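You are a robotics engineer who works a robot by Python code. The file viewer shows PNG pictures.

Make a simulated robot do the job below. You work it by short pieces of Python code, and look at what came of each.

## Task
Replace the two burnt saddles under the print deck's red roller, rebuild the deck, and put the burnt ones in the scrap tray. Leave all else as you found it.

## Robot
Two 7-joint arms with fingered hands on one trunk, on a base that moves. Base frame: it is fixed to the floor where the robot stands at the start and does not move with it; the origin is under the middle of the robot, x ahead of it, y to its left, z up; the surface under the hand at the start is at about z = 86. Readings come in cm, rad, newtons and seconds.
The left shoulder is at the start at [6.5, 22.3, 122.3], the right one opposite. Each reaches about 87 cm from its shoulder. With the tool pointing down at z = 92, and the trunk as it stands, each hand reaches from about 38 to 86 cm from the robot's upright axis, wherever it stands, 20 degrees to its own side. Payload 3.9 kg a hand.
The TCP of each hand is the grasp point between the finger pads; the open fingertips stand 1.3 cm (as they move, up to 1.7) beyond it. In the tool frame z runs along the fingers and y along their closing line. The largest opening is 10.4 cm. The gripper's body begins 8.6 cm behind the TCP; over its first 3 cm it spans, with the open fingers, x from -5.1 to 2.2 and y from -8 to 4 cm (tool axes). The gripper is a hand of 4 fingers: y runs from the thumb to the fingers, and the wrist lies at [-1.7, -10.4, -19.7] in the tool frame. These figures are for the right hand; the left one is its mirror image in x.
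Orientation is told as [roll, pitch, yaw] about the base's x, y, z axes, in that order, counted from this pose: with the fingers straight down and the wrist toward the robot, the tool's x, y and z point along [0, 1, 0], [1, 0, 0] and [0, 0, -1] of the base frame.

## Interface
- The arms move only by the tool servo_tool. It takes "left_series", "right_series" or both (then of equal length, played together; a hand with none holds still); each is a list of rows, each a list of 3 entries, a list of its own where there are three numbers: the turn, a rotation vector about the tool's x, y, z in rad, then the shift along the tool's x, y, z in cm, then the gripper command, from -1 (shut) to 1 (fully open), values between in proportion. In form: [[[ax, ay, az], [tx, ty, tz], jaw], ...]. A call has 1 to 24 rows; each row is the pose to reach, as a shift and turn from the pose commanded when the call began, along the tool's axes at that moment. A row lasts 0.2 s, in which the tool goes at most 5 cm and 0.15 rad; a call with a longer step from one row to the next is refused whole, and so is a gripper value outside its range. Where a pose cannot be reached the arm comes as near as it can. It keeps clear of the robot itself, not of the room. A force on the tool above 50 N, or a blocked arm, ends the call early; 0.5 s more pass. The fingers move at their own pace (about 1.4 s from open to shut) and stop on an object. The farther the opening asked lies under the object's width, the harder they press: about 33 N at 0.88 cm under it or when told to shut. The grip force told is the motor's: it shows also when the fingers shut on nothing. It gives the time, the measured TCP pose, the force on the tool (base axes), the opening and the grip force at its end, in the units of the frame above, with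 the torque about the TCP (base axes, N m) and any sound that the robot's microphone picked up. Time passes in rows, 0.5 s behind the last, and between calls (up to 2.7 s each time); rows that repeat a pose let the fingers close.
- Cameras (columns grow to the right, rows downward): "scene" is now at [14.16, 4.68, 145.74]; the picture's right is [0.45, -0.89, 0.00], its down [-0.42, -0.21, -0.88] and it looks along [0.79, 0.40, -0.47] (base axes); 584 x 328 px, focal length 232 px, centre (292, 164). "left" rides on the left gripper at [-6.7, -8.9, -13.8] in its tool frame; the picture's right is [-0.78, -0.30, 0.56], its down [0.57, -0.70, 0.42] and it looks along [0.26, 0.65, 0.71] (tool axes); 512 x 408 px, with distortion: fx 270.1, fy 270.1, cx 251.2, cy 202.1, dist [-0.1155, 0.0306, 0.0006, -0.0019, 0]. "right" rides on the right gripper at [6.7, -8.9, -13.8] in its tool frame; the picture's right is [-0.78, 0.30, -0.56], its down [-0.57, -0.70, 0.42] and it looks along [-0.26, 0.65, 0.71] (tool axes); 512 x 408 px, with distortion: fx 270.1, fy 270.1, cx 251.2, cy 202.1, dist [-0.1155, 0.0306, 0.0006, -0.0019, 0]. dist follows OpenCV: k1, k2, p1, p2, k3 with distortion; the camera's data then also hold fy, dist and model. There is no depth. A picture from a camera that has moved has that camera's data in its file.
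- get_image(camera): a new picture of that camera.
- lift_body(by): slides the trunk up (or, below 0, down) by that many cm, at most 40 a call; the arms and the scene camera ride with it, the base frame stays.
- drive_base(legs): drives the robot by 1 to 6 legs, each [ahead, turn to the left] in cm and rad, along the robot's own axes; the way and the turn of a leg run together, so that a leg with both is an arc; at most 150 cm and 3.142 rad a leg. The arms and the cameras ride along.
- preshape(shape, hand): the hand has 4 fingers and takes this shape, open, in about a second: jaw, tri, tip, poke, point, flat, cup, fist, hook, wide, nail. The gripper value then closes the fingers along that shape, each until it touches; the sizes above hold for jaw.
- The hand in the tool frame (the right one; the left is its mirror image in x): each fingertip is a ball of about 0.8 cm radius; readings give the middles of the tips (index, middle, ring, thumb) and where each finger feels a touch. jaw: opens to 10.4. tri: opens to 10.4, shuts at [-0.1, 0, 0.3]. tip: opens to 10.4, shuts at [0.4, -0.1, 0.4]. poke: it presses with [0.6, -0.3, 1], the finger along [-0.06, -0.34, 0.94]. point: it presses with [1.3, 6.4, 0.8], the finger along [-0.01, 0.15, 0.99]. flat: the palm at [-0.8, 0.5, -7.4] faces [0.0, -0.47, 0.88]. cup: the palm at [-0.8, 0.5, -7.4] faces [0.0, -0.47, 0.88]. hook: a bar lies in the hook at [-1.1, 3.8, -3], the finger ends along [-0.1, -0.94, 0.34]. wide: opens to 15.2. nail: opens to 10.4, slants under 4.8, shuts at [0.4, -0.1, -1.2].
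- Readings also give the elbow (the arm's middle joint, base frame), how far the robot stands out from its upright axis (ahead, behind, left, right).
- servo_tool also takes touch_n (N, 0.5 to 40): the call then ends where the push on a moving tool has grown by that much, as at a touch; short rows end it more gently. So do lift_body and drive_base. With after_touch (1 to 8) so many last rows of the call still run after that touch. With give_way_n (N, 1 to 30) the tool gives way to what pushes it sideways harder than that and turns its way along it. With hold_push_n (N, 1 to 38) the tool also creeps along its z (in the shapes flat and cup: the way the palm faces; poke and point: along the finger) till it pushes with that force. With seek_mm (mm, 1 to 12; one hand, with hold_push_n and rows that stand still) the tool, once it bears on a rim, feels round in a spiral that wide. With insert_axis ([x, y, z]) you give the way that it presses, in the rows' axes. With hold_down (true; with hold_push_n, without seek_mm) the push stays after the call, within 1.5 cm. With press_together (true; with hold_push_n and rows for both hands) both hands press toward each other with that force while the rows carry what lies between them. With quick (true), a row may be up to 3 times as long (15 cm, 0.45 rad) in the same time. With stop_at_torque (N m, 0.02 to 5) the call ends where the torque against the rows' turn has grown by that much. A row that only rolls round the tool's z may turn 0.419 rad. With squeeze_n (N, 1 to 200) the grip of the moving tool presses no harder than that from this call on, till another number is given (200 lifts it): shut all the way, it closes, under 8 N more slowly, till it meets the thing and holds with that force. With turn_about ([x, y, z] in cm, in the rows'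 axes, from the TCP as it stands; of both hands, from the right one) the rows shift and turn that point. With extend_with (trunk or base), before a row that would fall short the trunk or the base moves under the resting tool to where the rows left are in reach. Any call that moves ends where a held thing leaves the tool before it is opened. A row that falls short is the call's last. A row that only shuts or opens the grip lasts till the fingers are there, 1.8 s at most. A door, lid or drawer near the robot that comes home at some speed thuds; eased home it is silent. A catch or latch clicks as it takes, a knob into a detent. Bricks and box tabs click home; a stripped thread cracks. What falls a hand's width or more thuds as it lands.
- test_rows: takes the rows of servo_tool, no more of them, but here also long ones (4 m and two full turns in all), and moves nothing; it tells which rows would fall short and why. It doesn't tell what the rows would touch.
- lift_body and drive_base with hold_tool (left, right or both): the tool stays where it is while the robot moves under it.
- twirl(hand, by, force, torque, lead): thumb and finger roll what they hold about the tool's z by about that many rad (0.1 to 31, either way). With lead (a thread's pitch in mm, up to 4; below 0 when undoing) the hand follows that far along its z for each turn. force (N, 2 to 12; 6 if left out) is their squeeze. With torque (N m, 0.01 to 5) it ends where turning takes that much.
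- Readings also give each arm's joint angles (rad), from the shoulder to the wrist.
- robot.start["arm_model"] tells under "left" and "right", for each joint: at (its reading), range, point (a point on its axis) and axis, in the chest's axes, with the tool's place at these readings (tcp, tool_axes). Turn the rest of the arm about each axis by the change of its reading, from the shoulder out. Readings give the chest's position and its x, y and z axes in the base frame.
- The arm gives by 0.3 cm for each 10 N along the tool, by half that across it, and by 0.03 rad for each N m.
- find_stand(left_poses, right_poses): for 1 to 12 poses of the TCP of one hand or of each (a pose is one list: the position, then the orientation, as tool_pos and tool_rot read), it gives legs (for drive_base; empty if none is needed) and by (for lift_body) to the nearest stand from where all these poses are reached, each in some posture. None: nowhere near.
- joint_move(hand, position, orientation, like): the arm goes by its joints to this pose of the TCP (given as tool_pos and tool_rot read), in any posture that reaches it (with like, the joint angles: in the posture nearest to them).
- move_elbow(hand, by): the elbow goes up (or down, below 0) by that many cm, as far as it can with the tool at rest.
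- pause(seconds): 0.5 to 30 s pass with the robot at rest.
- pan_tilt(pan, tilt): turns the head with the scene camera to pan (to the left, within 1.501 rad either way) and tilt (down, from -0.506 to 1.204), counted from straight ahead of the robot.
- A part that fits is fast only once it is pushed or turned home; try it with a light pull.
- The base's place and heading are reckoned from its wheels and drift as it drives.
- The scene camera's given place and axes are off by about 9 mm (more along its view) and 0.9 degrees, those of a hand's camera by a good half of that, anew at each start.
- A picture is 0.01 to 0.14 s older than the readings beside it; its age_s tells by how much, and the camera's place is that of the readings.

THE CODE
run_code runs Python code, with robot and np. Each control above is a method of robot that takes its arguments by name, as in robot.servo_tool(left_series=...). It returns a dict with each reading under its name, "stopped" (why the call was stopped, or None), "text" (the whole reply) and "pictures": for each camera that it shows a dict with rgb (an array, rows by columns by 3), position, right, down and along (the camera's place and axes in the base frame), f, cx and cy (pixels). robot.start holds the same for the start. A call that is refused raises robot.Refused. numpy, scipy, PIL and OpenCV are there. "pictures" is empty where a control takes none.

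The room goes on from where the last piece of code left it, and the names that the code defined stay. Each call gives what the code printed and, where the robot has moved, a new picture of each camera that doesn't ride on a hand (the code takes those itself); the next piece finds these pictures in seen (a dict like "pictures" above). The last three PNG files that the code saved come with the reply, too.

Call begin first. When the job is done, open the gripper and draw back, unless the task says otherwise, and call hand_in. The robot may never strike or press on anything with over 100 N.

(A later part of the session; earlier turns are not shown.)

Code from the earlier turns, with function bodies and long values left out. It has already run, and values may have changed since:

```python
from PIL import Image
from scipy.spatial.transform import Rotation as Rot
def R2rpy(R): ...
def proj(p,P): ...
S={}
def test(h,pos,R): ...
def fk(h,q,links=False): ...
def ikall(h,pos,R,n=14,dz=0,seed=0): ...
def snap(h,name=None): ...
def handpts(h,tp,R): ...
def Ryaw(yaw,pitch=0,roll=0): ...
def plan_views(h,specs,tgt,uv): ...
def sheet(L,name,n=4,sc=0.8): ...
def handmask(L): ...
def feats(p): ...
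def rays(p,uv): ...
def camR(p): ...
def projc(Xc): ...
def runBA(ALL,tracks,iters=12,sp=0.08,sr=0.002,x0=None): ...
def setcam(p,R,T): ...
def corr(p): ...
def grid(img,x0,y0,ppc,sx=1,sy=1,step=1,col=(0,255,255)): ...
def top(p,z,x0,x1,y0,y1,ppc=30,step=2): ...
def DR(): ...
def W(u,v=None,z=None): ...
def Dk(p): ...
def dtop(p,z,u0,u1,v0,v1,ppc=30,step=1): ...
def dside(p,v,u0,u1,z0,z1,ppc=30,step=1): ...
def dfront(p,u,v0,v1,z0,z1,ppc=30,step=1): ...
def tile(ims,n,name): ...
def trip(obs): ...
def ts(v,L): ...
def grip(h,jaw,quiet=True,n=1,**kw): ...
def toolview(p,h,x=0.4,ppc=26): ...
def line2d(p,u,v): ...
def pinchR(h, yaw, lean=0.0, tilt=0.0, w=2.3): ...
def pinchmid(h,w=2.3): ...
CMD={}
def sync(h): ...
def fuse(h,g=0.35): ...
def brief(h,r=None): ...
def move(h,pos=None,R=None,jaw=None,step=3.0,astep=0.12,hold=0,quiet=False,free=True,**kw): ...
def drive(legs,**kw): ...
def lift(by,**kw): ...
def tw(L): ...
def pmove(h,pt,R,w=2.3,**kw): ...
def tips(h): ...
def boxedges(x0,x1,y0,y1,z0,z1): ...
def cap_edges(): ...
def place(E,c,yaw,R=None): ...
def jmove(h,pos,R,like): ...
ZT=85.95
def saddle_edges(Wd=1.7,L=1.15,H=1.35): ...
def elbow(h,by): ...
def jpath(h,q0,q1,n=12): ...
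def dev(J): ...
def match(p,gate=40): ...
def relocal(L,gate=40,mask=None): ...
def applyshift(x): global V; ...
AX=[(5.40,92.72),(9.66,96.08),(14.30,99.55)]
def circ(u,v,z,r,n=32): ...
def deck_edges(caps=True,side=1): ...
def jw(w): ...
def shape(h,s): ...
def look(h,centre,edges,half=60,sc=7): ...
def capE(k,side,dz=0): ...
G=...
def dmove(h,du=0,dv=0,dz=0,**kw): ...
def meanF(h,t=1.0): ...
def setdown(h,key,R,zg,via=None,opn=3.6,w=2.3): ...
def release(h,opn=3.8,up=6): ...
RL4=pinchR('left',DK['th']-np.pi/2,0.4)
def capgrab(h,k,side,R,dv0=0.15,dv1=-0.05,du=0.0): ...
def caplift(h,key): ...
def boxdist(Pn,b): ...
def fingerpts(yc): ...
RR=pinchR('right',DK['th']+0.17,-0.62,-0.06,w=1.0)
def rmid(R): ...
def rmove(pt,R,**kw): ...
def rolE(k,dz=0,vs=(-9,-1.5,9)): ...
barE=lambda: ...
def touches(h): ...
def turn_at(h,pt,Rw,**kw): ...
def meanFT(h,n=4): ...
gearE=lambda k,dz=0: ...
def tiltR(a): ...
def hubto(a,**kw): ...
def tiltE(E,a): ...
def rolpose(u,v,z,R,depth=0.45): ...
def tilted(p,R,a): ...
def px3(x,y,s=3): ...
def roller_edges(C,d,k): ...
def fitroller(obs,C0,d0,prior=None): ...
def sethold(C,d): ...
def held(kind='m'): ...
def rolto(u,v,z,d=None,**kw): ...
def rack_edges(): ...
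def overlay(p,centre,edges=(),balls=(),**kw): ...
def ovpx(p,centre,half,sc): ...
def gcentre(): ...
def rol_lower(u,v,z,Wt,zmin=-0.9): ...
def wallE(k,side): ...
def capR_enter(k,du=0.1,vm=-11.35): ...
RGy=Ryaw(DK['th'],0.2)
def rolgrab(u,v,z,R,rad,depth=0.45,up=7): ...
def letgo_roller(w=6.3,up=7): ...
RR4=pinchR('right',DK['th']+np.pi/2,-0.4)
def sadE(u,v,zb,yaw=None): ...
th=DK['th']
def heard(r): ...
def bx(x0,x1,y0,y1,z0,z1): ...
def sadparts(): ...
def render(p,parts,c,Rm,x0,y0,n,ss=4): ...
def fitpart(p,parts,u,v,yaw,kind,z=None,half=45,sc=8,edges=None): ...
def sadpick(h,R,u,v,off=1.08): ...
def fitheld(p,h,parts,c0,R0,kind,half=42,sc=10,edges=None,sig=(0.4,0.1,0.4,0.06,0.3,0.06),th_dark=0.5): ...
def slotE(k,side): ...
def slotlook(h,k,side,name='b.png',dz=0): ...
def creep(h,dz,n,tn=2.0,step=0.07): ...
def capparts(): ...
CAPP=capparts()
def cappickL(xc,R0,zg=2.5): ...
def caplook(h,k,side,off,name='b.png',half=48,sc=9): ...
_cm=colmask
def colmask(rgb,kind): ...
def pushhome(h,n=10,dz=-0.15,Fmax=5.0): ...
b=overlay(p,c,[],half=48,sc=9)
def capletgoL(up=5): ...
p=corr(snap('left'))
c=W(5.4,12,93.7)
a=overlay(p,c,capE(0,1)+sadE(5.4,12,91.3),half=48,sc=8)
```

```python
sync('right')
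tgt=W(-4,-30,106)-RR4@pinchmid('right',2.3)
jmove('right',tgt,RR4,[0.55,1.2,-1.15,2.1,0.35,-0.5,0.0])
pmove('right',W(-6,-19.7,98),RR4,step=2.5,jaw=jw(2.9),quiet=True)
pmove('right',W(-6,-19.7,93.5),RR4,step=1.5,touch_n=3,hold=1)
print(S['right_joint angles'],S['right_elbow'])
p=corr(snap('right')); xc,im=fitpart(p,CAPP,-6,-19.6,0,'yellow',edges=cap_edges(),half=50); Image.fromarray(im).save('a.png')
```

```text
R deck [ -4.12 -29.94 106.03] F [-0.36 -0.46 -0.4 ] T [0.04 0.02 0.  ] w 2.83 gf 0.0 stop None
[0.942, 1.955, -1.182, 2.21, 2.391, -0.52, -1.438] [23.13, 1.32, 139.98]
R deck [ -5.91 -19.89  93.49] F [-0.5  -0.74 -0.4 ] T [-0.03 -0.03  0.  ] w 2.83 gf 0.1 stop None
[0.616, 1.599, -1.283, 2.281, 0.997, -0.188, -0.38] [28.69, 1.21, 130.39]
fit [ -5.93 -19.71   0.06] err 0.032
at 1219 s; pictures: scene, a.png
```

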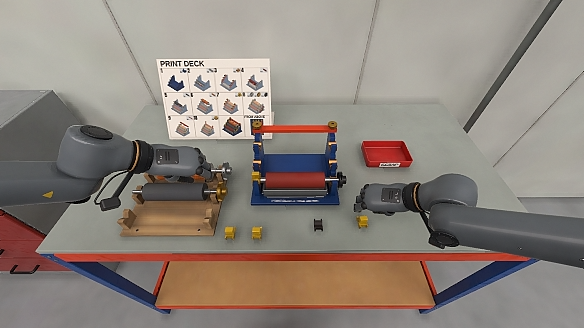

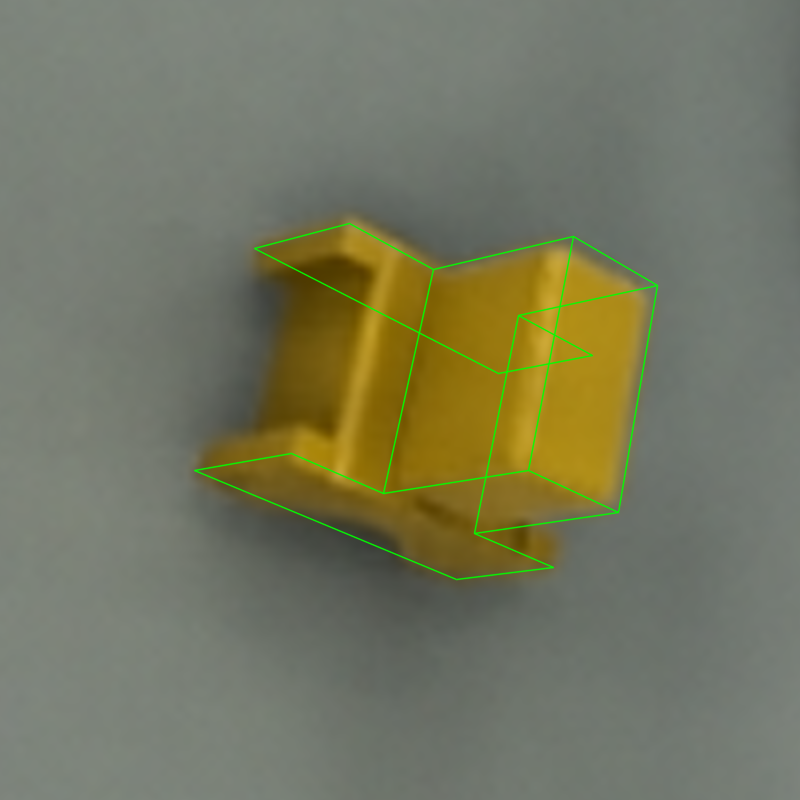

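```python
def cappick(h,xc,R0,zg=2.5):
    sg=1 if h=='left' else -1
    R=Rot.from_euler('z',xc[2]).as_matrix()@R0; u,v=xc[:2]
    pmove(h,W(u,v+0.12*sg,ZT+5),R,step=1,jaw=jw(2.9),quiet=True)
    r=pmove(h,W(u,v+0.12*sg,ZT+zg),R,step=0.4,touch_n=3,hold=1)
    if r['stopped']: return False
    pmove(h,W(u,v-0.08*sg,ZT+zg),R,jaw=jw(2.4),hold=2,quiet=True)
    grip(h,-1,squeeze_n=8,n=7); brief(h); print(Dk(tips(h))[[0,3]],touches(h))
    dmove(h,dz=0.8,step=0.2,hold=3,free=False); return True
if cappick('right',xc,RR4,2.8) and S['right_grip_width']>1.4:
    dmove('right',dz=9.5,step=1.2,quiet=True)
    pmove('right',W(4.8,-11.95,99.5),RR4,step=1.5,quiet=True)
    pmove('right',W(5.4,-11.95,97.3),RR4,step=0.5,touch_n=3,hold=2)
    C,Rm=caplook('right',0,-1,np.array([0,0.08,-2.8]))
```

```text
R deck [ -5.99 -19.73  88.81] F [-0.33  0.55 -0.3 ] T [ 0.01 -0.   -0.01] w 2.83 gf 0.1 stop None
R deck [ -5.9  -19.65  88.83] F [ 0.37 -0.25  0.3 ] T [ 0.03 -0.03  0.03] w 1.6 gf 7.8 stop None right_mean force: [0.16, 0.1, 0.15] right_touch: [[0.7, 0.94, 0.4], -, -, [0.12, -1.1, 0.28]]
[[ -5.95 -18.04  88.72]
 [ -5.67 -21.38  88.96]] [[-5.96, -18.68, 88.76], None, None, [-5.79, -20.79, 88.91]]
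R deck [ -5.89 -19.63  89.59] F [-0.26  1.14 -0.2 ] T [ 0.02 -0.01  0.02] w 1.6 gf 8.0 stop None right_mean force: [0.49, -0.56, -0.4] right_touch: [[0.7, 0.99, 0.43], -, -, [0.09, -1.07, 0.34]]
R deck [  5.54 -12.07  97.31] F [ 0.69 -0.09 -0.6 ] T [0.01 0.04 0.  ] w 1.77 gf 7.8 stop None right_mean force: [0.63, -0.18, 0.02] right_touch: [[0.68, 0.92, 0.39], -, -, [0.07, -1.09, 0.17]]
pm [  5.55 -12.17  97.32] cmd [  5.48 -12.    97.31] [[5.58, -11.04, 97.23], None, None, [5.49, -13.18, 97.49]]
held centre [  5.48 -12.06  94.56] rot(u,v,z) [ 0.   -0.12 -0.11] err 0.097
at 1233 s; pictures: scene, b.png
```

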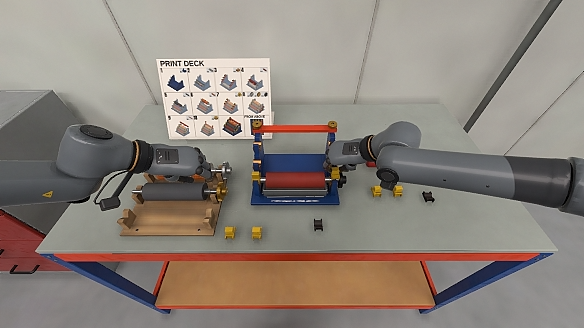

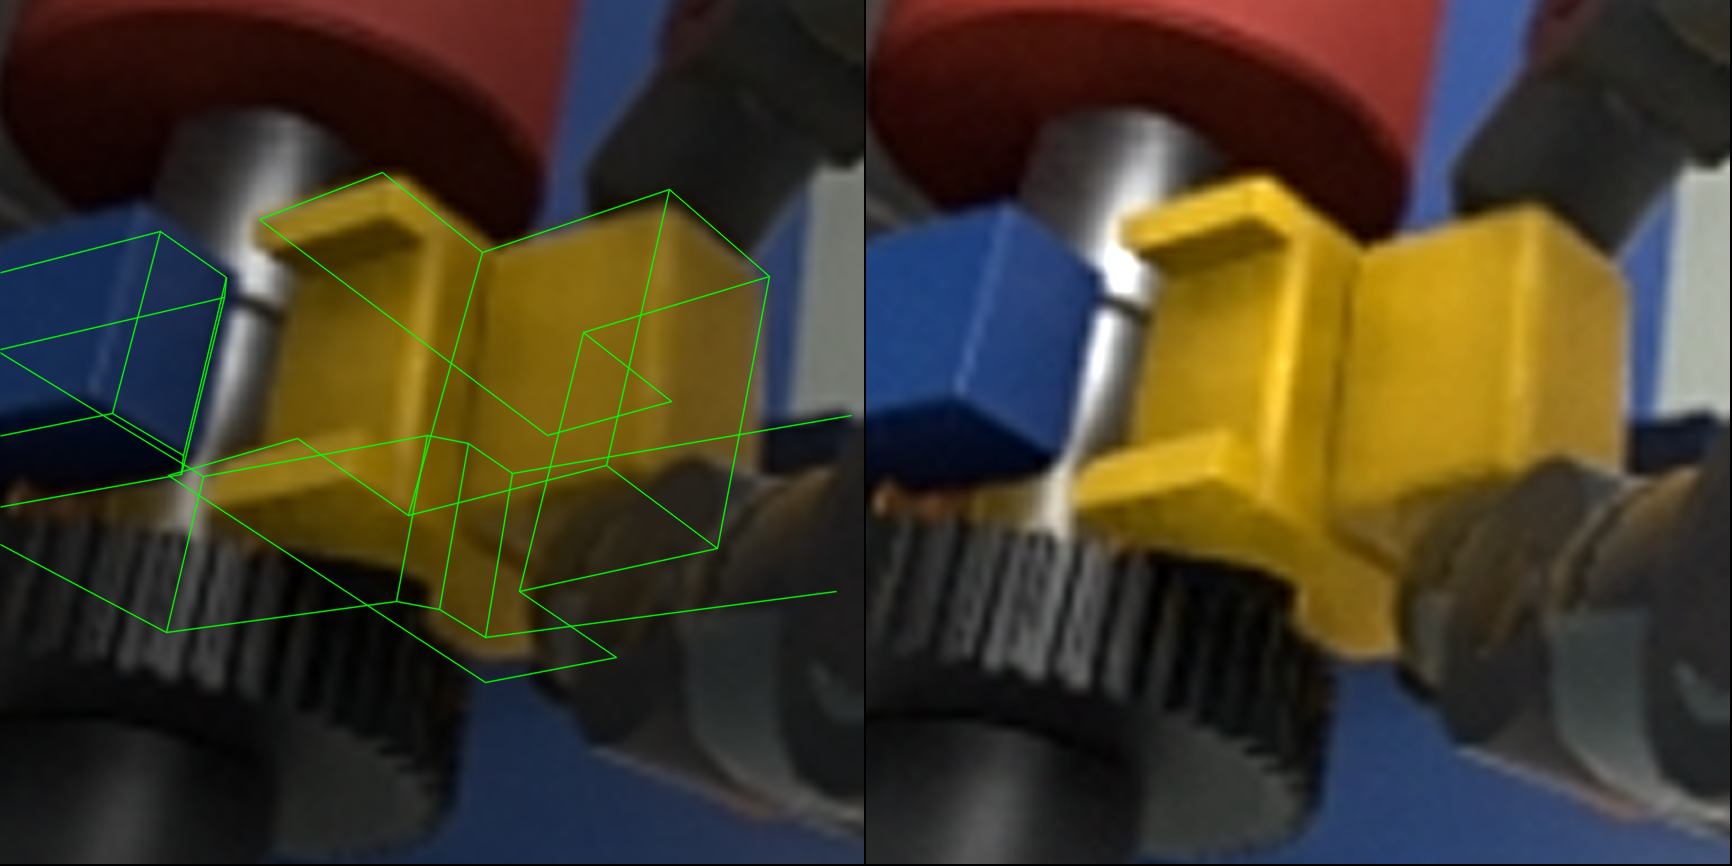

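```python
dmove('right',du=-0.05,dv=0.05,step=0.1,free=False,quiet=True)
ok=creep('right',-0.2,4,tn=2.8)
print(touches('right'))
if ok: 
    for i in range(4):
        ok=creep('right',-0.15,1,tn=2.8,step=0.05)
        if not ok or np.array(S['right_mean force'])[2]>1.0: break
print(Dk(tips('right'))[[0,3]],touches('right'))
p=corr(snap('right')); c=W(5.4,-12,94.2)
a=overlay(p,c,capE(0,-1)+sadE(5.4,-12,91.3),half=48,sc=9); b=overlay(p,c,[],half=48,sc=9)
tile([a,np.clip(b*1.5,0,255).astype(np.uint8)],2,'b.png')
```

```text
[  5.4  -11.94  97.1 ] F [-0.09 -0.11  0.  ] w 1.77 7.5  []
[  5.4  -11.94  96.9 ] F [-0.14  0.21 -0.31] w 1.77 8.1  []
[  5.4  -11.94  96.7 ] F [ 0.08 -0.25  0.17] w 1.77 7.9  []
[  5.4  -11.94  96.5 ] F [ 0.91 -0.36 -0.04] w 1.77 8.2  []
[[5.47, -10.89, 96.43], None, None, [5.53, -13.19, 96.54]]
[  5.4  -11.94  96.35] F [ 0.86 -0.57 -0.05] w 1.79 8.1  []
[  5.4  -11.94  96.2 ] F [ 0.14 -0.79  0.43] w 1.89 7.4  []
[  5.4  -11.94  96.05] F [ 0.28 -0.19  0.18] w 1.89 8.4  []
[  5.4  -11.94  95.9 ] F [-0.12 -0.3   2.44] w 1.88 7.3  []
[[  5.59 -10.32  95.89]
 [  5.63 -13.74  96.24]] [[5.59, -10.95, 95.96], None, None, [5.73, -13.27, 95.82]]
at 1246 s; pictures: scene, b.png
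```

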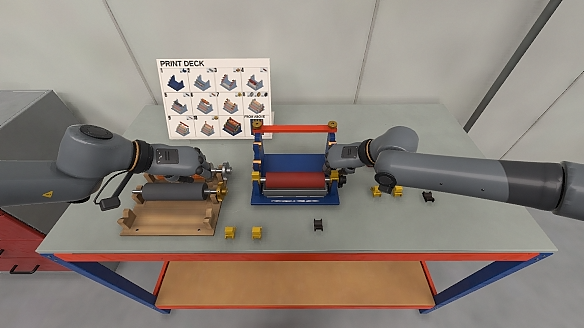

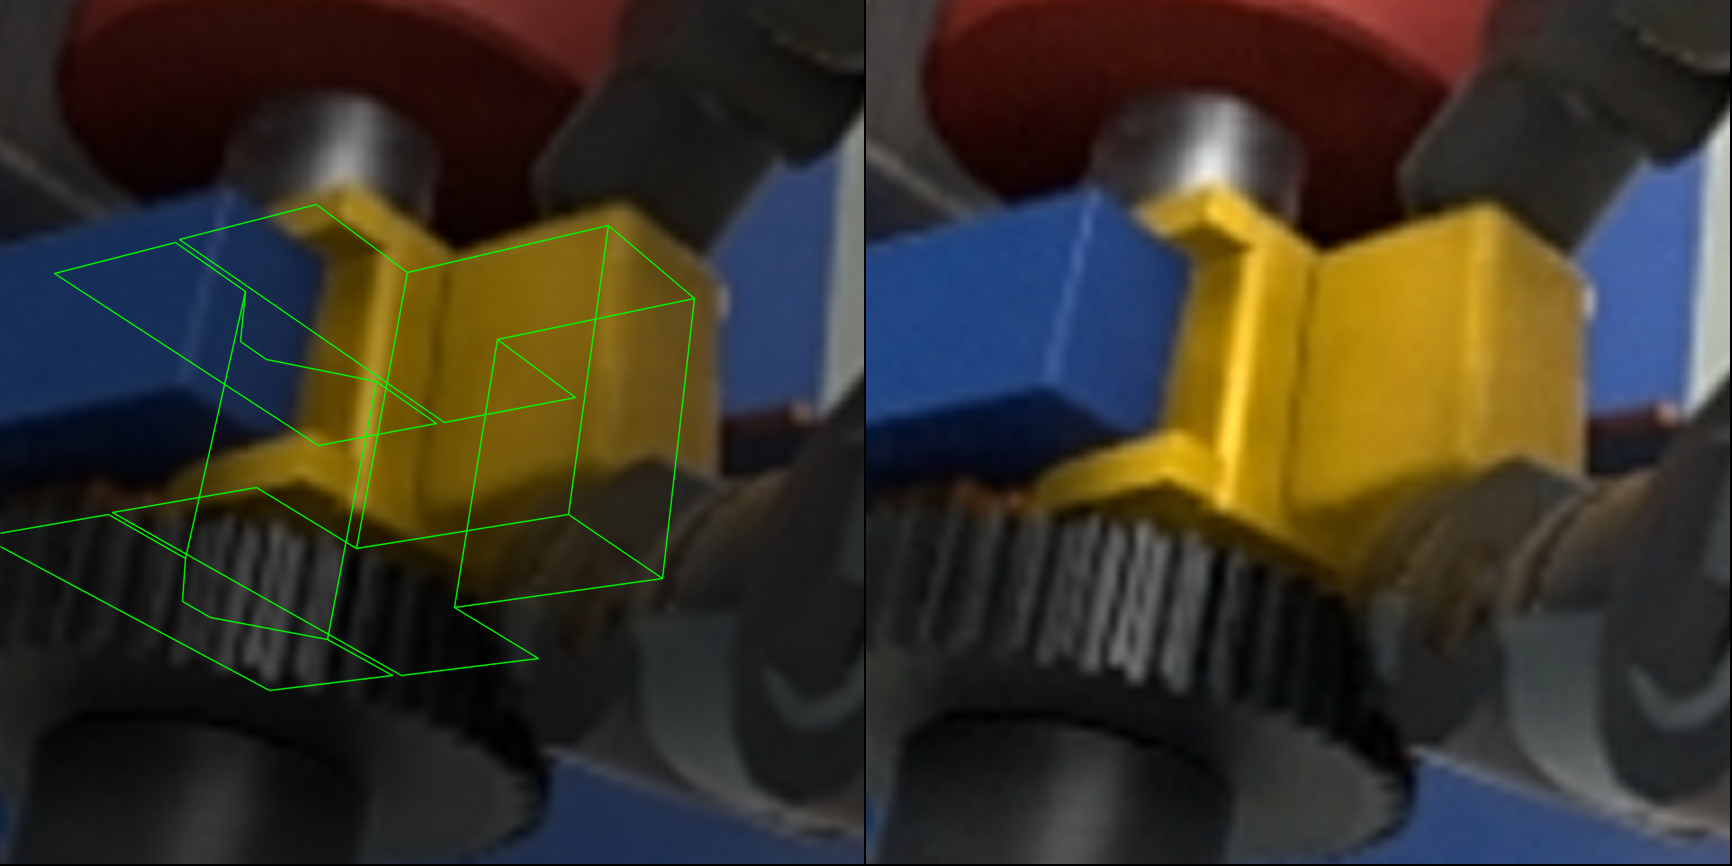

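```python
dmove('right',dz=0.15,step=0.1,free=False,quiet=True,hold=1)
r=grip('right',jw(2.6),n=4); print(heard(r),touches('right'))
dmove('right',dv=-0.12,dz=0.3,step=0.15,free=False,quiet=True); sync('right')
r=dmove('right',dz=2.0,step=0.5,touch_n=3)
p=corr(snap('right')); c=W(5.4,-12,94.2)
a=overlay(p,c,capE(0,-1)+sadE(5.4,-12,91.3),half=48,sc=9); b=overlay(p,c,[],half=48,sc=9)
tile([a,np.clip(b*1.5,0,255).astype(np.uint8)],2,'b.png')
```

```text
[] None
R deck [  5.36 -12.01  98.35] F [-0.91  0.01  0.3 ] T [-0.    0.04  0.02] w 2.62 gf 0.1 stop None
at 1251 s; pictures: scene, b.png
```

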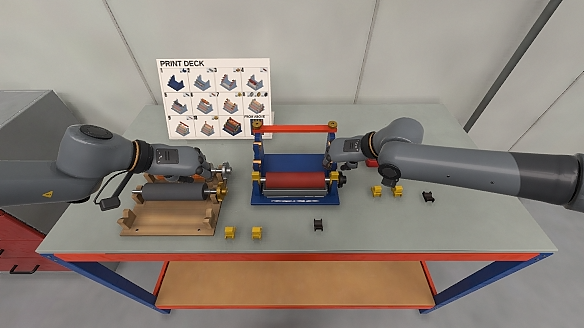

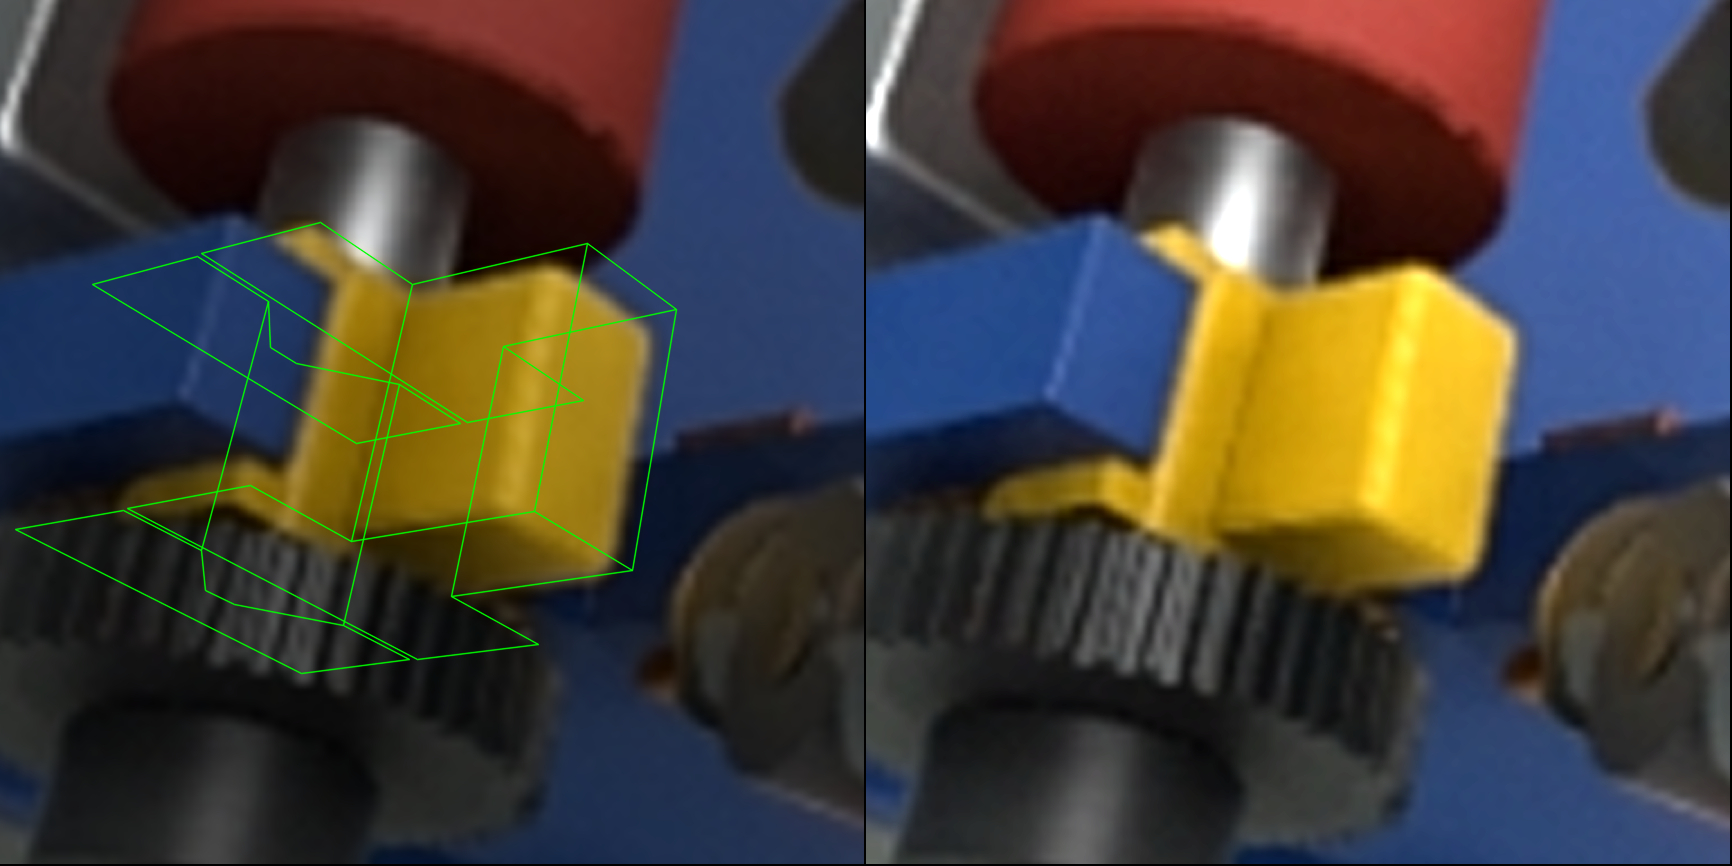

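```python
def pressR(k,du=-0.3,vv=-12.2,Fmax=7.5):
    u,z=AX[k]; h='right'
    grip(h,jw(4.5),n=5)
    ti=np.array(S[h+'_fingertips'][0]); R=CMD[h][1]
    move(h,W(u+du,vv,z+5.5)-R@ti,R,step=0.8,touch_n=3,hold=1,quiet=True); print(Dk(tips(h))[[0,3]])
    r=move(h,W(u+du,vv,z+3.6)-R@ti,R,step=0.1,touch_n=2.5,free=False,quiet=True); print(Dk(tips(h))[[0,3]],touches(h),heard(r),(r['stopped'] or '')[:30])
    got=bool(heard(r))
    for i in range(6):
        if got or not r['stopped'] and i==0: break
        r=dmove(h,dz=-0.1,step=0.05,hold=3,free=False,quiet=True,touch_n=6); F=np.array(r[h+'_mean force'])@DR() if h+'_mean force' in r else meanF(h)
        print(F.round(2),touches(h),heard(r)); got=bool(heard(r))
        if F[2]>Fmax: break
    return got
got=pressR(0); print(got)
p=corr(snap('right')); c=W(5.4,-12,95.2)
a=overlay(p,c,capE(0,-1),half=55,sc=8); Image.fromarray(np.clip(a*1.4,0,255).astype(np.uint8)).save('b.png')
```

```text
[[  5.19 -12.14  98.29]
 [  4.69 -18.27  98.19]]
[[  5.1  -12.28  96.84]
 [  4.6  -18.32  96.73]] [[5.05, -11.99, 95.84], None, None, None] ['heard: snap'] stopped in row 19 (right hand)
True
at 1259 s; pictures: scene, b.png
```

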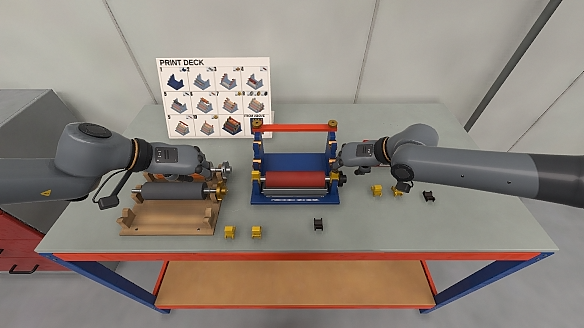

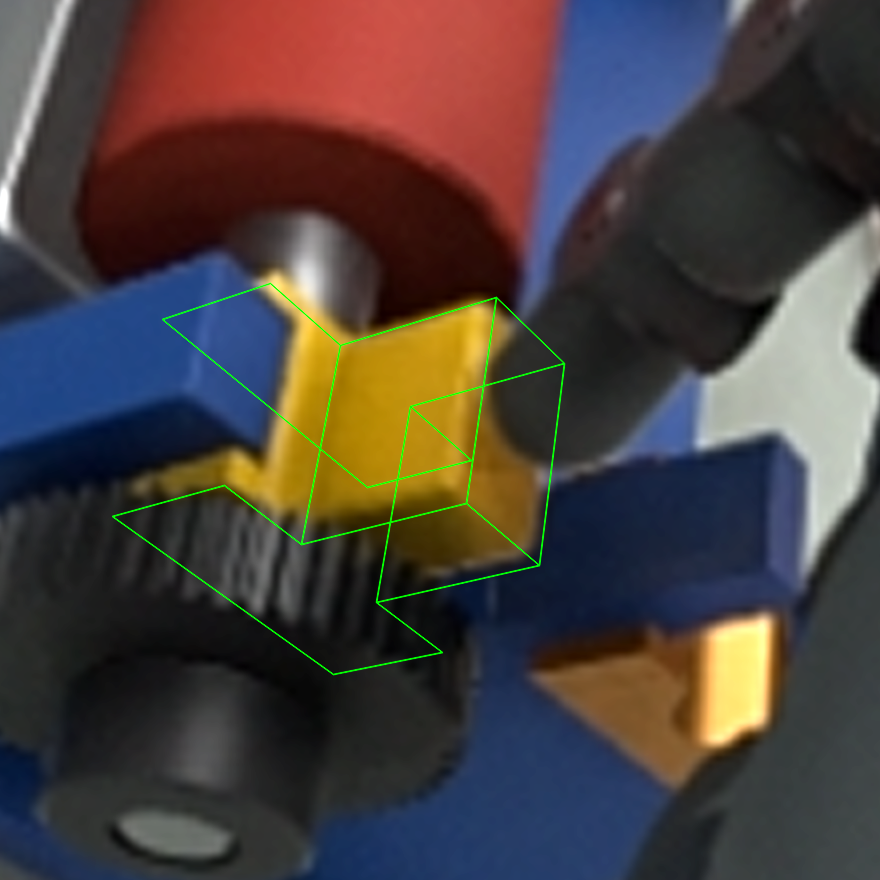

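```python
dmove('right',dz=3,step=0.8,quiet=True); dmove('right',du=-4,dv=-18,dz=5,step=3,quiet=True)
print([k for k in G.keys()]); print(R2rpy(RGy))
if ('rol',1) in G: print(Dk(G[('rol',1)][0]),Dk(rolpose(9.66,-1.85,96.08,RGy,0.55)))
RG0=Ryaw(th,-0.05)
pg=rolpose(2.45,35.1,90.65,RG0,0.58)
sync('left'); print(test('left',pg+[0,0,12],RG0))
move('left',pg+[0,0,12],RG0,step=3)
shape('left','jaw'); sync('left'); grip('left',jw(6.3),n=5,squeeze_n=200)
move('left',pg+[0,0,5.5],RG0,step=2,touch_n=3,hold=1)
pl=corr(snap('left'))
c=W(2.45,26,90.65)
Image.fromarray(overlay(pl,c,roller_edges(W(2.45,37,90.65),DR()[:,1],1)+rack_edges(),half=90,sc=5)).save('l.png'); pxf=ovpx(pl,c,90,5)
print(S['left_joint angles'],S['left_elbow'])
```

```text
[('cap', 2, 1), ('park', 'cap', 2, 1), ('cap', 1, 1), ('park', 'cap', 1, 1), ('cap', 0, 1), ('park', 'cap', 0, 1), ('cap', 2, -1), ('park', 'cap', 2, -1), ('rol', 2), 'hub0', 'hub1', ('rack', 2), ('cap', 1, -1), ('park', 'cap', 1, -1), ('rol', 1), ('rack', 1), ('cap', 0, -1), ('park', 'cap', 0, -1), ('rol', 0), ('rack', 0), ('sad', 1), ('sad', -1)]
[0.   0.2  0.13]
[ 9.77 -2.26 95.93] [ 9.62 -1.85 95.88]
left hand would fall short: row 4, 5 (row 4: joint 3, 7 at its end (1 is at the shoulder); short by 1.7 cm and 0.209 rad; another posture of the arm reaches the last pose; with extend_with the robot looks for a place from which the rows are in reach)
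left fingertips at the last pose, as now bent (base frame): [[59.5, 89.2, 102.1], [56.6, 90.9, 107.0], [56.0, 92.7, 107.8], [55.3, 89.7, 102.1]]
!! off target [-1.61 -3.61  0.79] [ 0.1  -0.09 -0.44]
L deck [  0.27  31.33 102.83] F [ 0.6  -0.08 -0.5 ] T [0.01 0.01 0.  ] w 2.56 gf 0.0 stop None left hand out of reach, approached as far as the arm can: row 9 (row 9: joint 3, 7 at its end (1 is at the shoulder); short by 0.9 cm and 0.122 rad)
L deck [ 2.51 34.43 95.34] F [ 0.36 -0.35  0.  ] T [ 0.    0.01 -0.01] w 6.27 gf 0.1 stop None
[1.37, 1.557, -2.103, 1.99, 0.236, -0.447, 1.733] [20.59, 99.88, 136.5]
at 1271 s; pictures: scene, l.png
```

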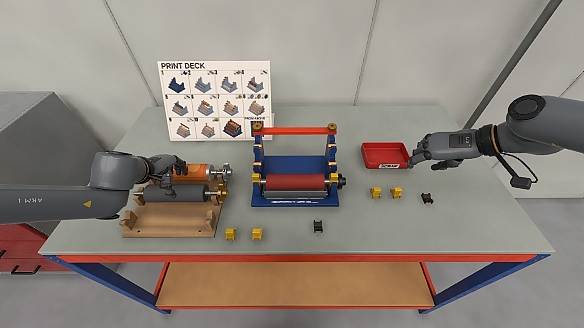

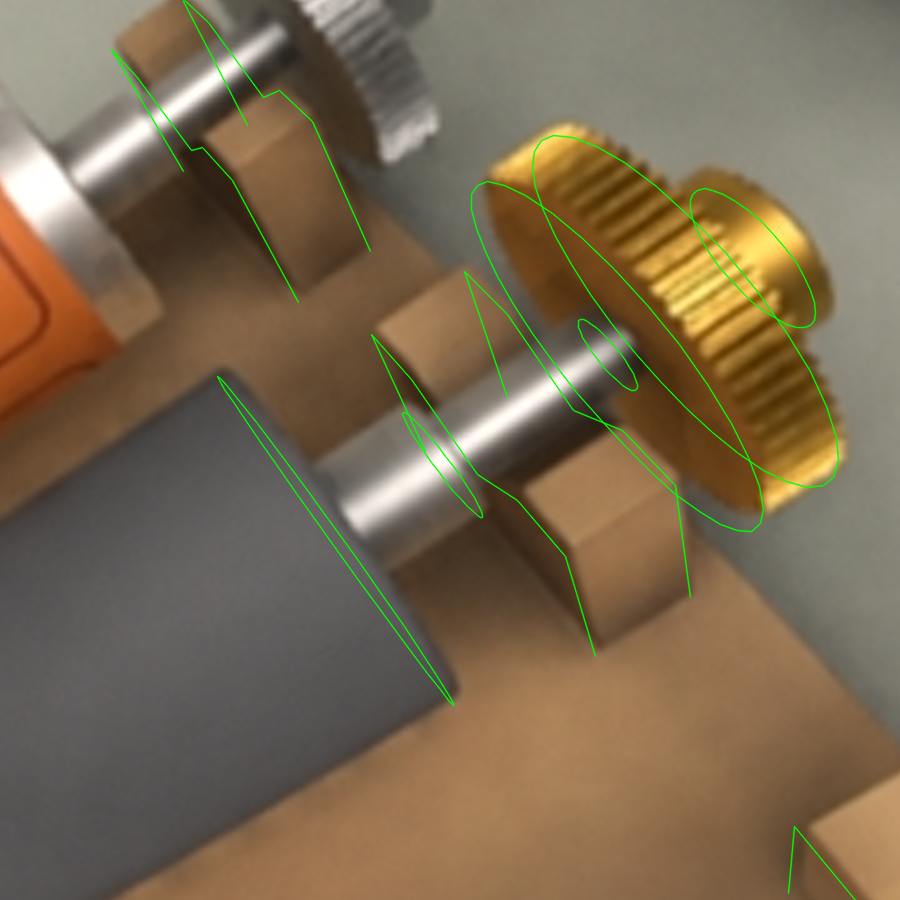

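```python
r=rolgrab(2.45,34.95,90.65,RG0,2.8,depth=0.58,up=5)
if not r['stopped']:
    grip('left',-1,n=6,squeeze_n=200); print(meanFT('left',1),touches('left'))
    sethold(W(2.45,36.8,90.65),DR()[:,1].copy())
    r=dmove('left',dz=1.3,step=0.2,touch_n=26,free=False,hold=2)
    F,T=meanFT('left',2); print(F,T,'offset',T[0]/F[2])
    pl=corr(snap('left')); C,d=held(); c=C-11*d
    Image.fromarray(overlay(pl,c,roller_edges(C,d,1),half=100,sc=5)).save('l.png'); pxf=ovpx(pl,c,100,5)
```

```text
L deck [ 2.47 34.4  90.45] F [-1.7  -0.69  0.1 ] T [-0.   -0.03  0.02] w 6.2 gf 0.0 stop stopped in row 11 (left hand): the force on the tool changed by as much as was asked; the commanded pose now lies on the row's line, as far along as the tool got stopped in row 11 (left hand): the force on the tool changed by as much as was asked; the commanded pose now lies on the row's line, as far along as the tool got left_touch: [-, [1.06, 5.79, -0.46], -, -]
[[ 6.38 33.87 90.64]
 [ 6.22 35.91 90.56]
 [ 6.38 38.14 91.03]
 [-1.58 34.91 90.3 ]] [None, [8.22, 35.9, 91.53], None, None]
at 1276 s; pictures: scene
```

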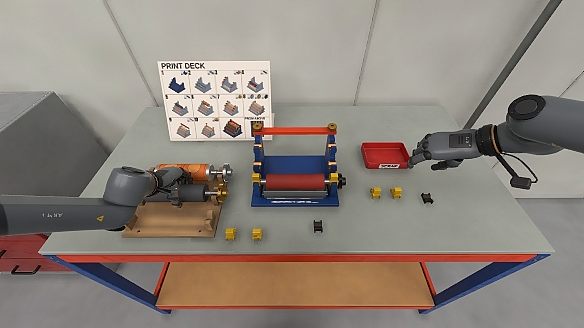

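```python
dmove('left',du=-0.1,dz=0.5,step=0.2,quiet=True)
RG0=Ryaw(th,-0.12); pg=rolpose(2.40,34.95,90.65,RG0,0.58)
move('left',pg+[0,0,0.9],RG0,step=0.3,jaw=jw(5.9),hold=3,touch_n=3)
r=move('left',pg,RG0,step=0.15,touch_n=3,hold=1); print(Dk(tips('left')),touches('left'))
if not r['stopped']:
    grip('left',-1,n=6,squeeze_n=200); print(meanFT('left',1),touches('left'))
    sethold(W(2.45,36.8,90.65),DR()[:,1].copy())
    r=dmove('left',dz=1.3,step=0.2,touch_n=26,free=False,hold=2)
    F,T=meanFT('left',2); print(F,T,'offset',T[0]/F[2])
    pl=corr(snap('left')); C,d=held(); c=C-11*d
    Image.fromarray(overlay(pl,c,roller_edges(C,d,1),half=100,sc=5)).save('l.png'); pxf=ovpx(pl,c,100,5)
```

```text
L deck [ 2.38 34.68 90.91] F [ 0.06  1.3  -1.1 ] T [ 0.    0.   -0.01] w 6.04 gf 0.0 stop None left_mean force: [-0.83, -0.55, 0.21]
L deck [ 2.47 34.41 90.08] F [ 0.15 -0.42  0.  ] T [ 0.01  0.01 -0.02] w 6.01 gf 0.1 stop None
[[ 6.12 33.85 90.56]
 [ 6.11 35.91 90.6 ]
 [ 6.17 38.08 90.86]
 [-1.45 34.87 89.73]] None
(array([-0.24, -0.93,  0.15]), array([ 0.9, -1.1, -2. ])) [[5.17, 33.8, 90.37], [5.13, 35.93, 90.36], [5.05, 38.07, 90.74], [-0.31, 34.87, 89.85]]
L deck [ 2.49 34.58 91.42] F [  0.01  -1.51 -17.2 ] T [-0.03 -0.06  0.01] w 3.99 gf 33.1 stop None left_mean force: [-0.28, -0.15, -17.9] left_touch: [[-1.04, 2.6, 0.41], [1.09, 2.63, 0.39], [3.17, 2.61, -0.1], [0.15, -2.8, 0.2]]
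[ -0.19   0.09 -17.86] [-1.4 -2.9  0.5] offset 0.07838745800671892
at 1287 s; pictures: scene, l.png
```

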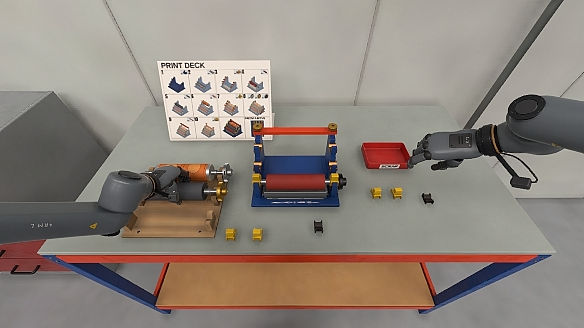

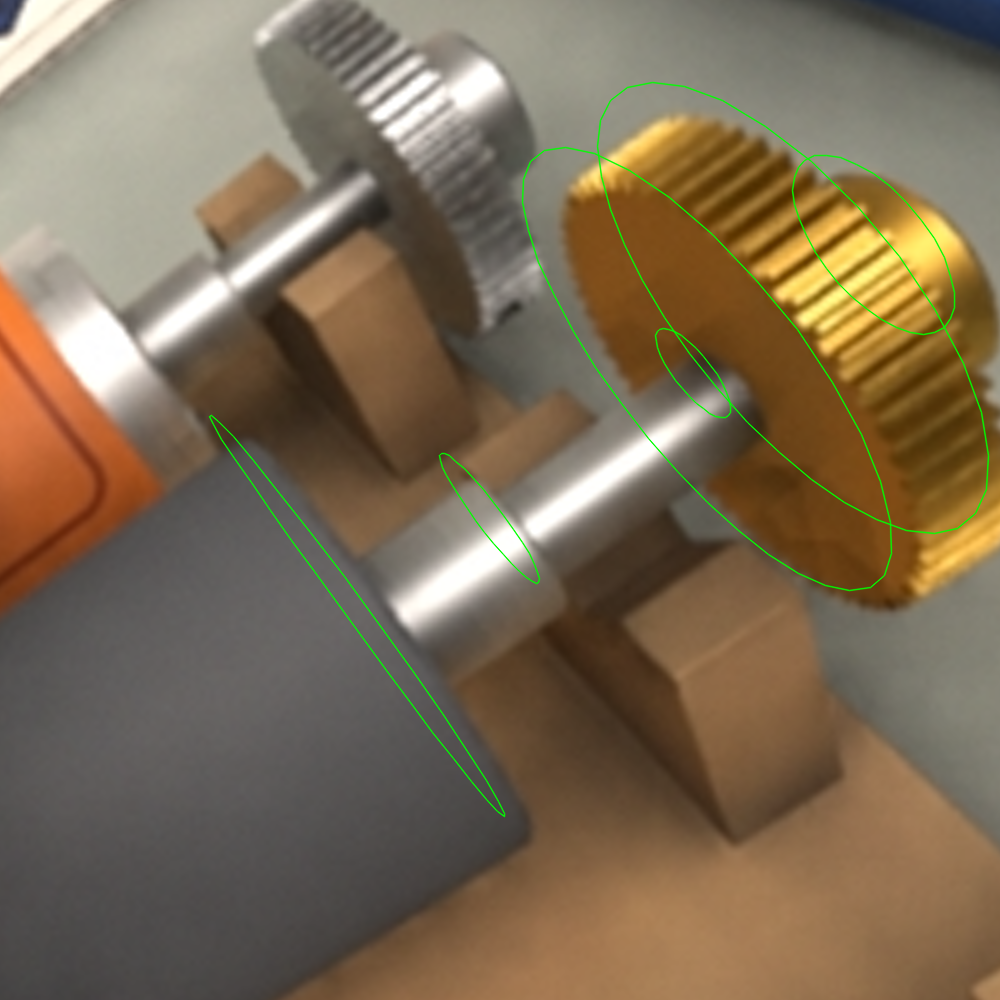

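```python
r=dmove('left',dz=5.5,step=0.7,free=False)
r=dmove('left',du=-4,dz=5,step=1.2,free=False)
C,d0=held('c'); p_,R_=CMD['left']
Rw=RGy@R_.T
print(test('left',W(0,0,103)+Rw@(p_-C),RGy)); print(S['left_joint angles'])
print(test('left',W(9.66,0,96.1)+Rw@(p_-C),RGy))
```

```text
L deck [ 2.48 34.47 96.92] F [ -0.48   0.97 -17.9 ] T [-0.02 -0.07  0.03] w 3.98 gf 32.7 stop None left_touch: [[-0.9, 2.57, 0.44], [1.11, 2.52, 0.48], [3.19, 2.68, -0.16], [0.16, -2.76, 0.23]]
L deck [ -1.48  34.41 101.82] F [ -0.25   0.43 -18.  ] T [-0.04 -0.01 -0.01] w 3.98 gf 33.2 stop None left_touch: [[-1.0, 2.64, 0.42], [1.09, 2.56, 0.45], [3.2, 2.76, -0.18], [0.11, -2.94, 0.19]]
every row is in reach
left fingertips at the last pose, as now bent (base frame): [[62.6, 52.3, 101.9], [62.3, 54.4, 101.9], [62.2, 56.5, 102.3], [56.1, 52.6, 103.3]]
[1.302, 1.84, -1.953, 2.272, 0.248, -0.522, 1.599]
every row is in reach
left fingertips at the last pose, as now bent (base frame): [[72.2, 53.6, 95.0], [71.9, 55.6, 95.0], [71.8, 57.7, 95.4], [65.7, 53.8, 96.4]]
at 1291 s; pictures: scene
```

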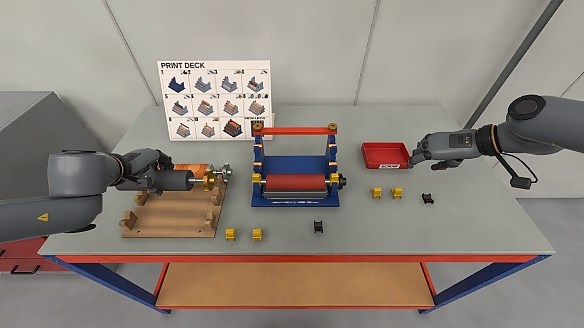

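```python
move('left',W(0,0,103)+Rw@(p_-C),RGy,step=1.8,astep=0.06,free=False)
r=rolto(8.6,0,101.5,step=1.0,touch_n=6,hold=2)
pl=corr(snap('left')); pr=corr(snap('right')); C,d=held()
cl=C-11.5*d; cr=C
a=overlay(pl,cl,roller_edges(C,d,1),half=100,sc=5); pxl=ovpx(pl,cl,100,5)
b=overlay(pr,cr,roller_edges(C,d,1),half=100,sc=5); pxr=ovpx(pr,cr,100,5)
Image.fromarray(a).save('l.png'); Image.fromarray(b).save('r.png'); print(Dk(gcentre()),touches('left'))
```

```text
L deck [ -0.1   -2.16 102.59] F [  0.77   0.51 -17.7 ] T [ 0.04 -0.03 -0.01] w 3.97 gf 32.9 stop None left_touch: [[-0.96, 2.65, 0.36], [1.11, 2.8, 0.37], [3.26, 2.62, -0.06], [0.05, -2.75, 0.23]]
roller [  8.65   0.03 101.8 ] [-0.  1. -0.] F [ -0.09   0.11 -18.2 ] T [ 0.03  0.01 -0.02] w 3.97 gf 33.1  []
[  8.42  -1.85 101.26] [[11.07, -2.94, 100.66], [11.15, -0.77, 100.61], [11.11, 1.3, 101.16], [5.73, -1.85, 101.89]]
at 1302 s; pictures: scene, l.png, r.png
```

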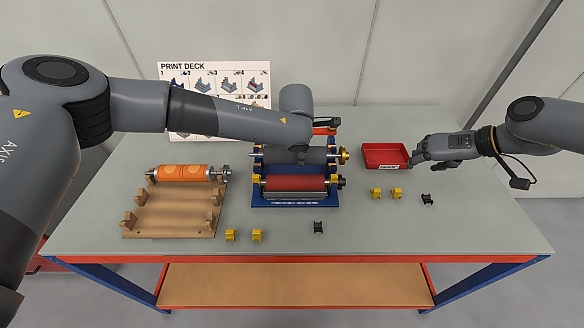

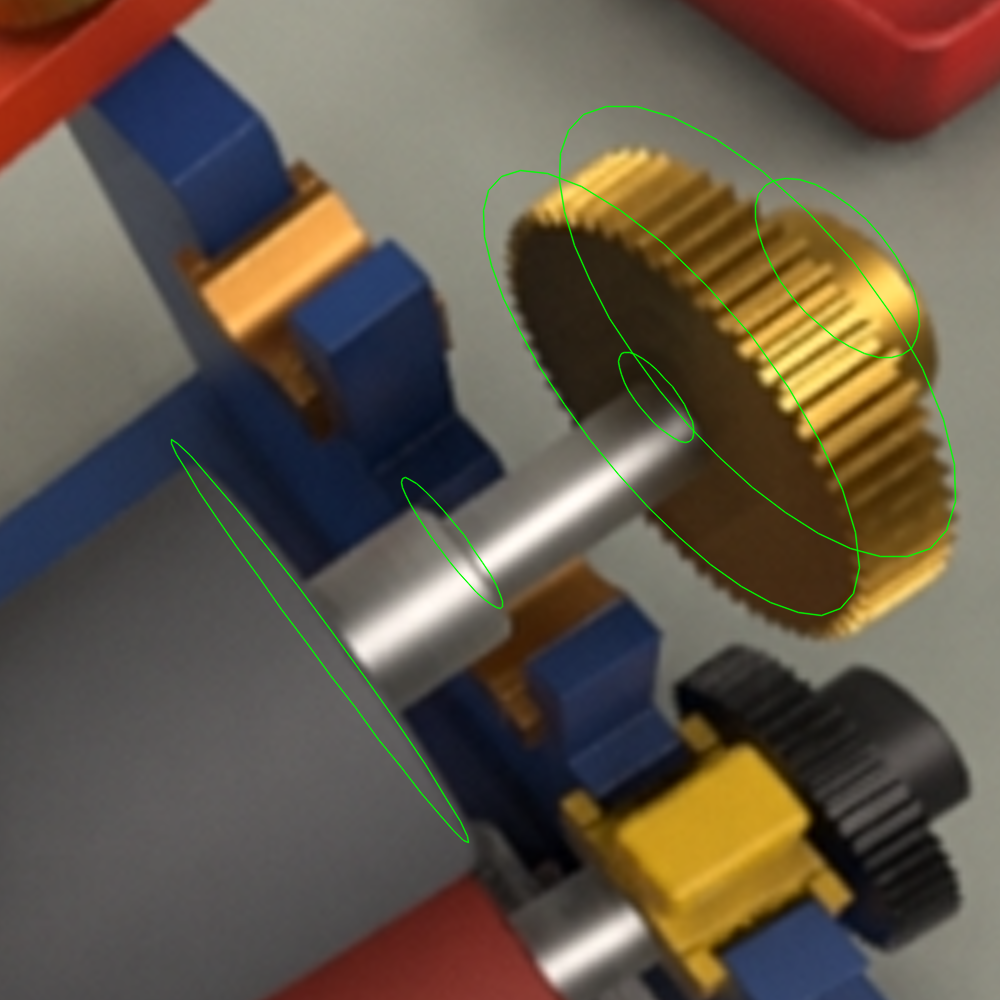

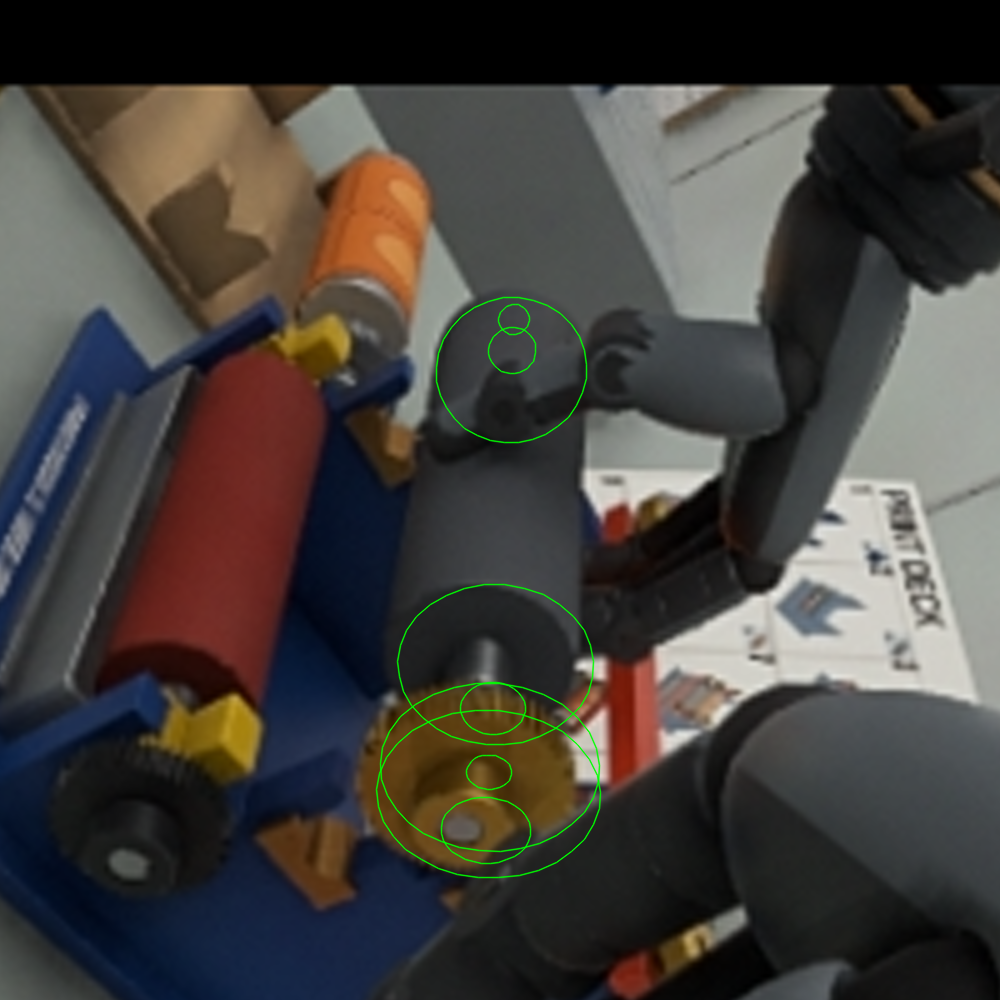

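```python
off=proj(pr,W(5.4,-15.7,92.72))[0]-pxr(125,863); print('red shaft residual px',off)
obs=[(pl,-10.8,pxl(463,573)),(pl,-13.45,pxl(675,426)),(pr,-15.7,pxr(462,828)),(pr,9,pxr(508,364)),(pr,-9,pxr(482,665))]
C2,d2=fitroller(obs,C,d)
obs=[(pl,-10.8,pxl(463,573)),(pl,-13.45,pxl(675,426)),(pr,-15.7,pxr(462,828)+off),(pr,9,pxr(508,364)+off),(pr,-9,pxr(482,665)+off)]
C3,d3=fitroller(obs,C,d)
```

```text
red shaft residual px [1.65 0.48]
centre [  8.37   0.05 101.69] dir [-0.    1.    0.02] res [ 1.07 -0.39 -0.84  0.73  0.87  0.14  0.19  0.16 -0.06  0.01]
centre [  8.48   0.06 101.85] dir [0.01 1.   0.02] res [ 0.66 -1.08 -0.72  0.26 -0.31 -0.86 -0.01  0.01 -0.89 -0.74]
at 1302 s; pictures: none, as the robot has not moved
```

```python
d_=(d2+d3)/np.linalg.norm(d2+d3); sethold((C2+C3)/2,d_)
r=rolto(9.66,0,100,step=0.6,touch_n=5)
if not r['stopped']: r=rolto(9.66,0,97.6,step=0.35,touch_n=4.5,hold=2)
pl=corr(snap('left')); pr=corr(snap('right')); C,d=held()
cl=C-11.7*d; cr=C-5*d
a=overlay(pl,cl,roller_edges(C,d,1)+sadE(9.66,-12,94.68)+slotE(1,-1),half=70,sc=6); pxl=ovpx(pl,cl,70,6)
b=overlay(pr,cr,roller_edges(C,d,1)+sadE(9.66,-12,94.68)+sadE(9.66,12,94.68),half=84,sc=5); pxr=ovpx(pr,cr,84,5)
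tile([a,np.clip(overlay(pl,cl,[],half=70,sc=6)*1.4,0,255).astype(np.uint8)],2,'l.png'); Image.fromarray(np.clip(b*1.4,0,255).astype(np.uint8)).save('r.png'); print(touches('left'))
```

```text
roller [  9.72   0.   100.01] [0. 1. 0.] F [ -1.19   0.15 -18.2 ] T [-0.01  0.01 -0.02] w 3.97 gf 32.7  []
roller [ 9.68  0.04 97.51] [0. 1. 0.] F [  0.14   0.29 -17.7 ] T [ 0.03  0.01 -0.01] w 3.97 gf 32.9  []
[[12.33, -2.95, 96.39], [12.4, -0.75, 96.31], [12.43, 1.26, 96.69], [7.03, -1.87, 97.72]]
at 1306 s; pictures: scene, l.png, r.png
```

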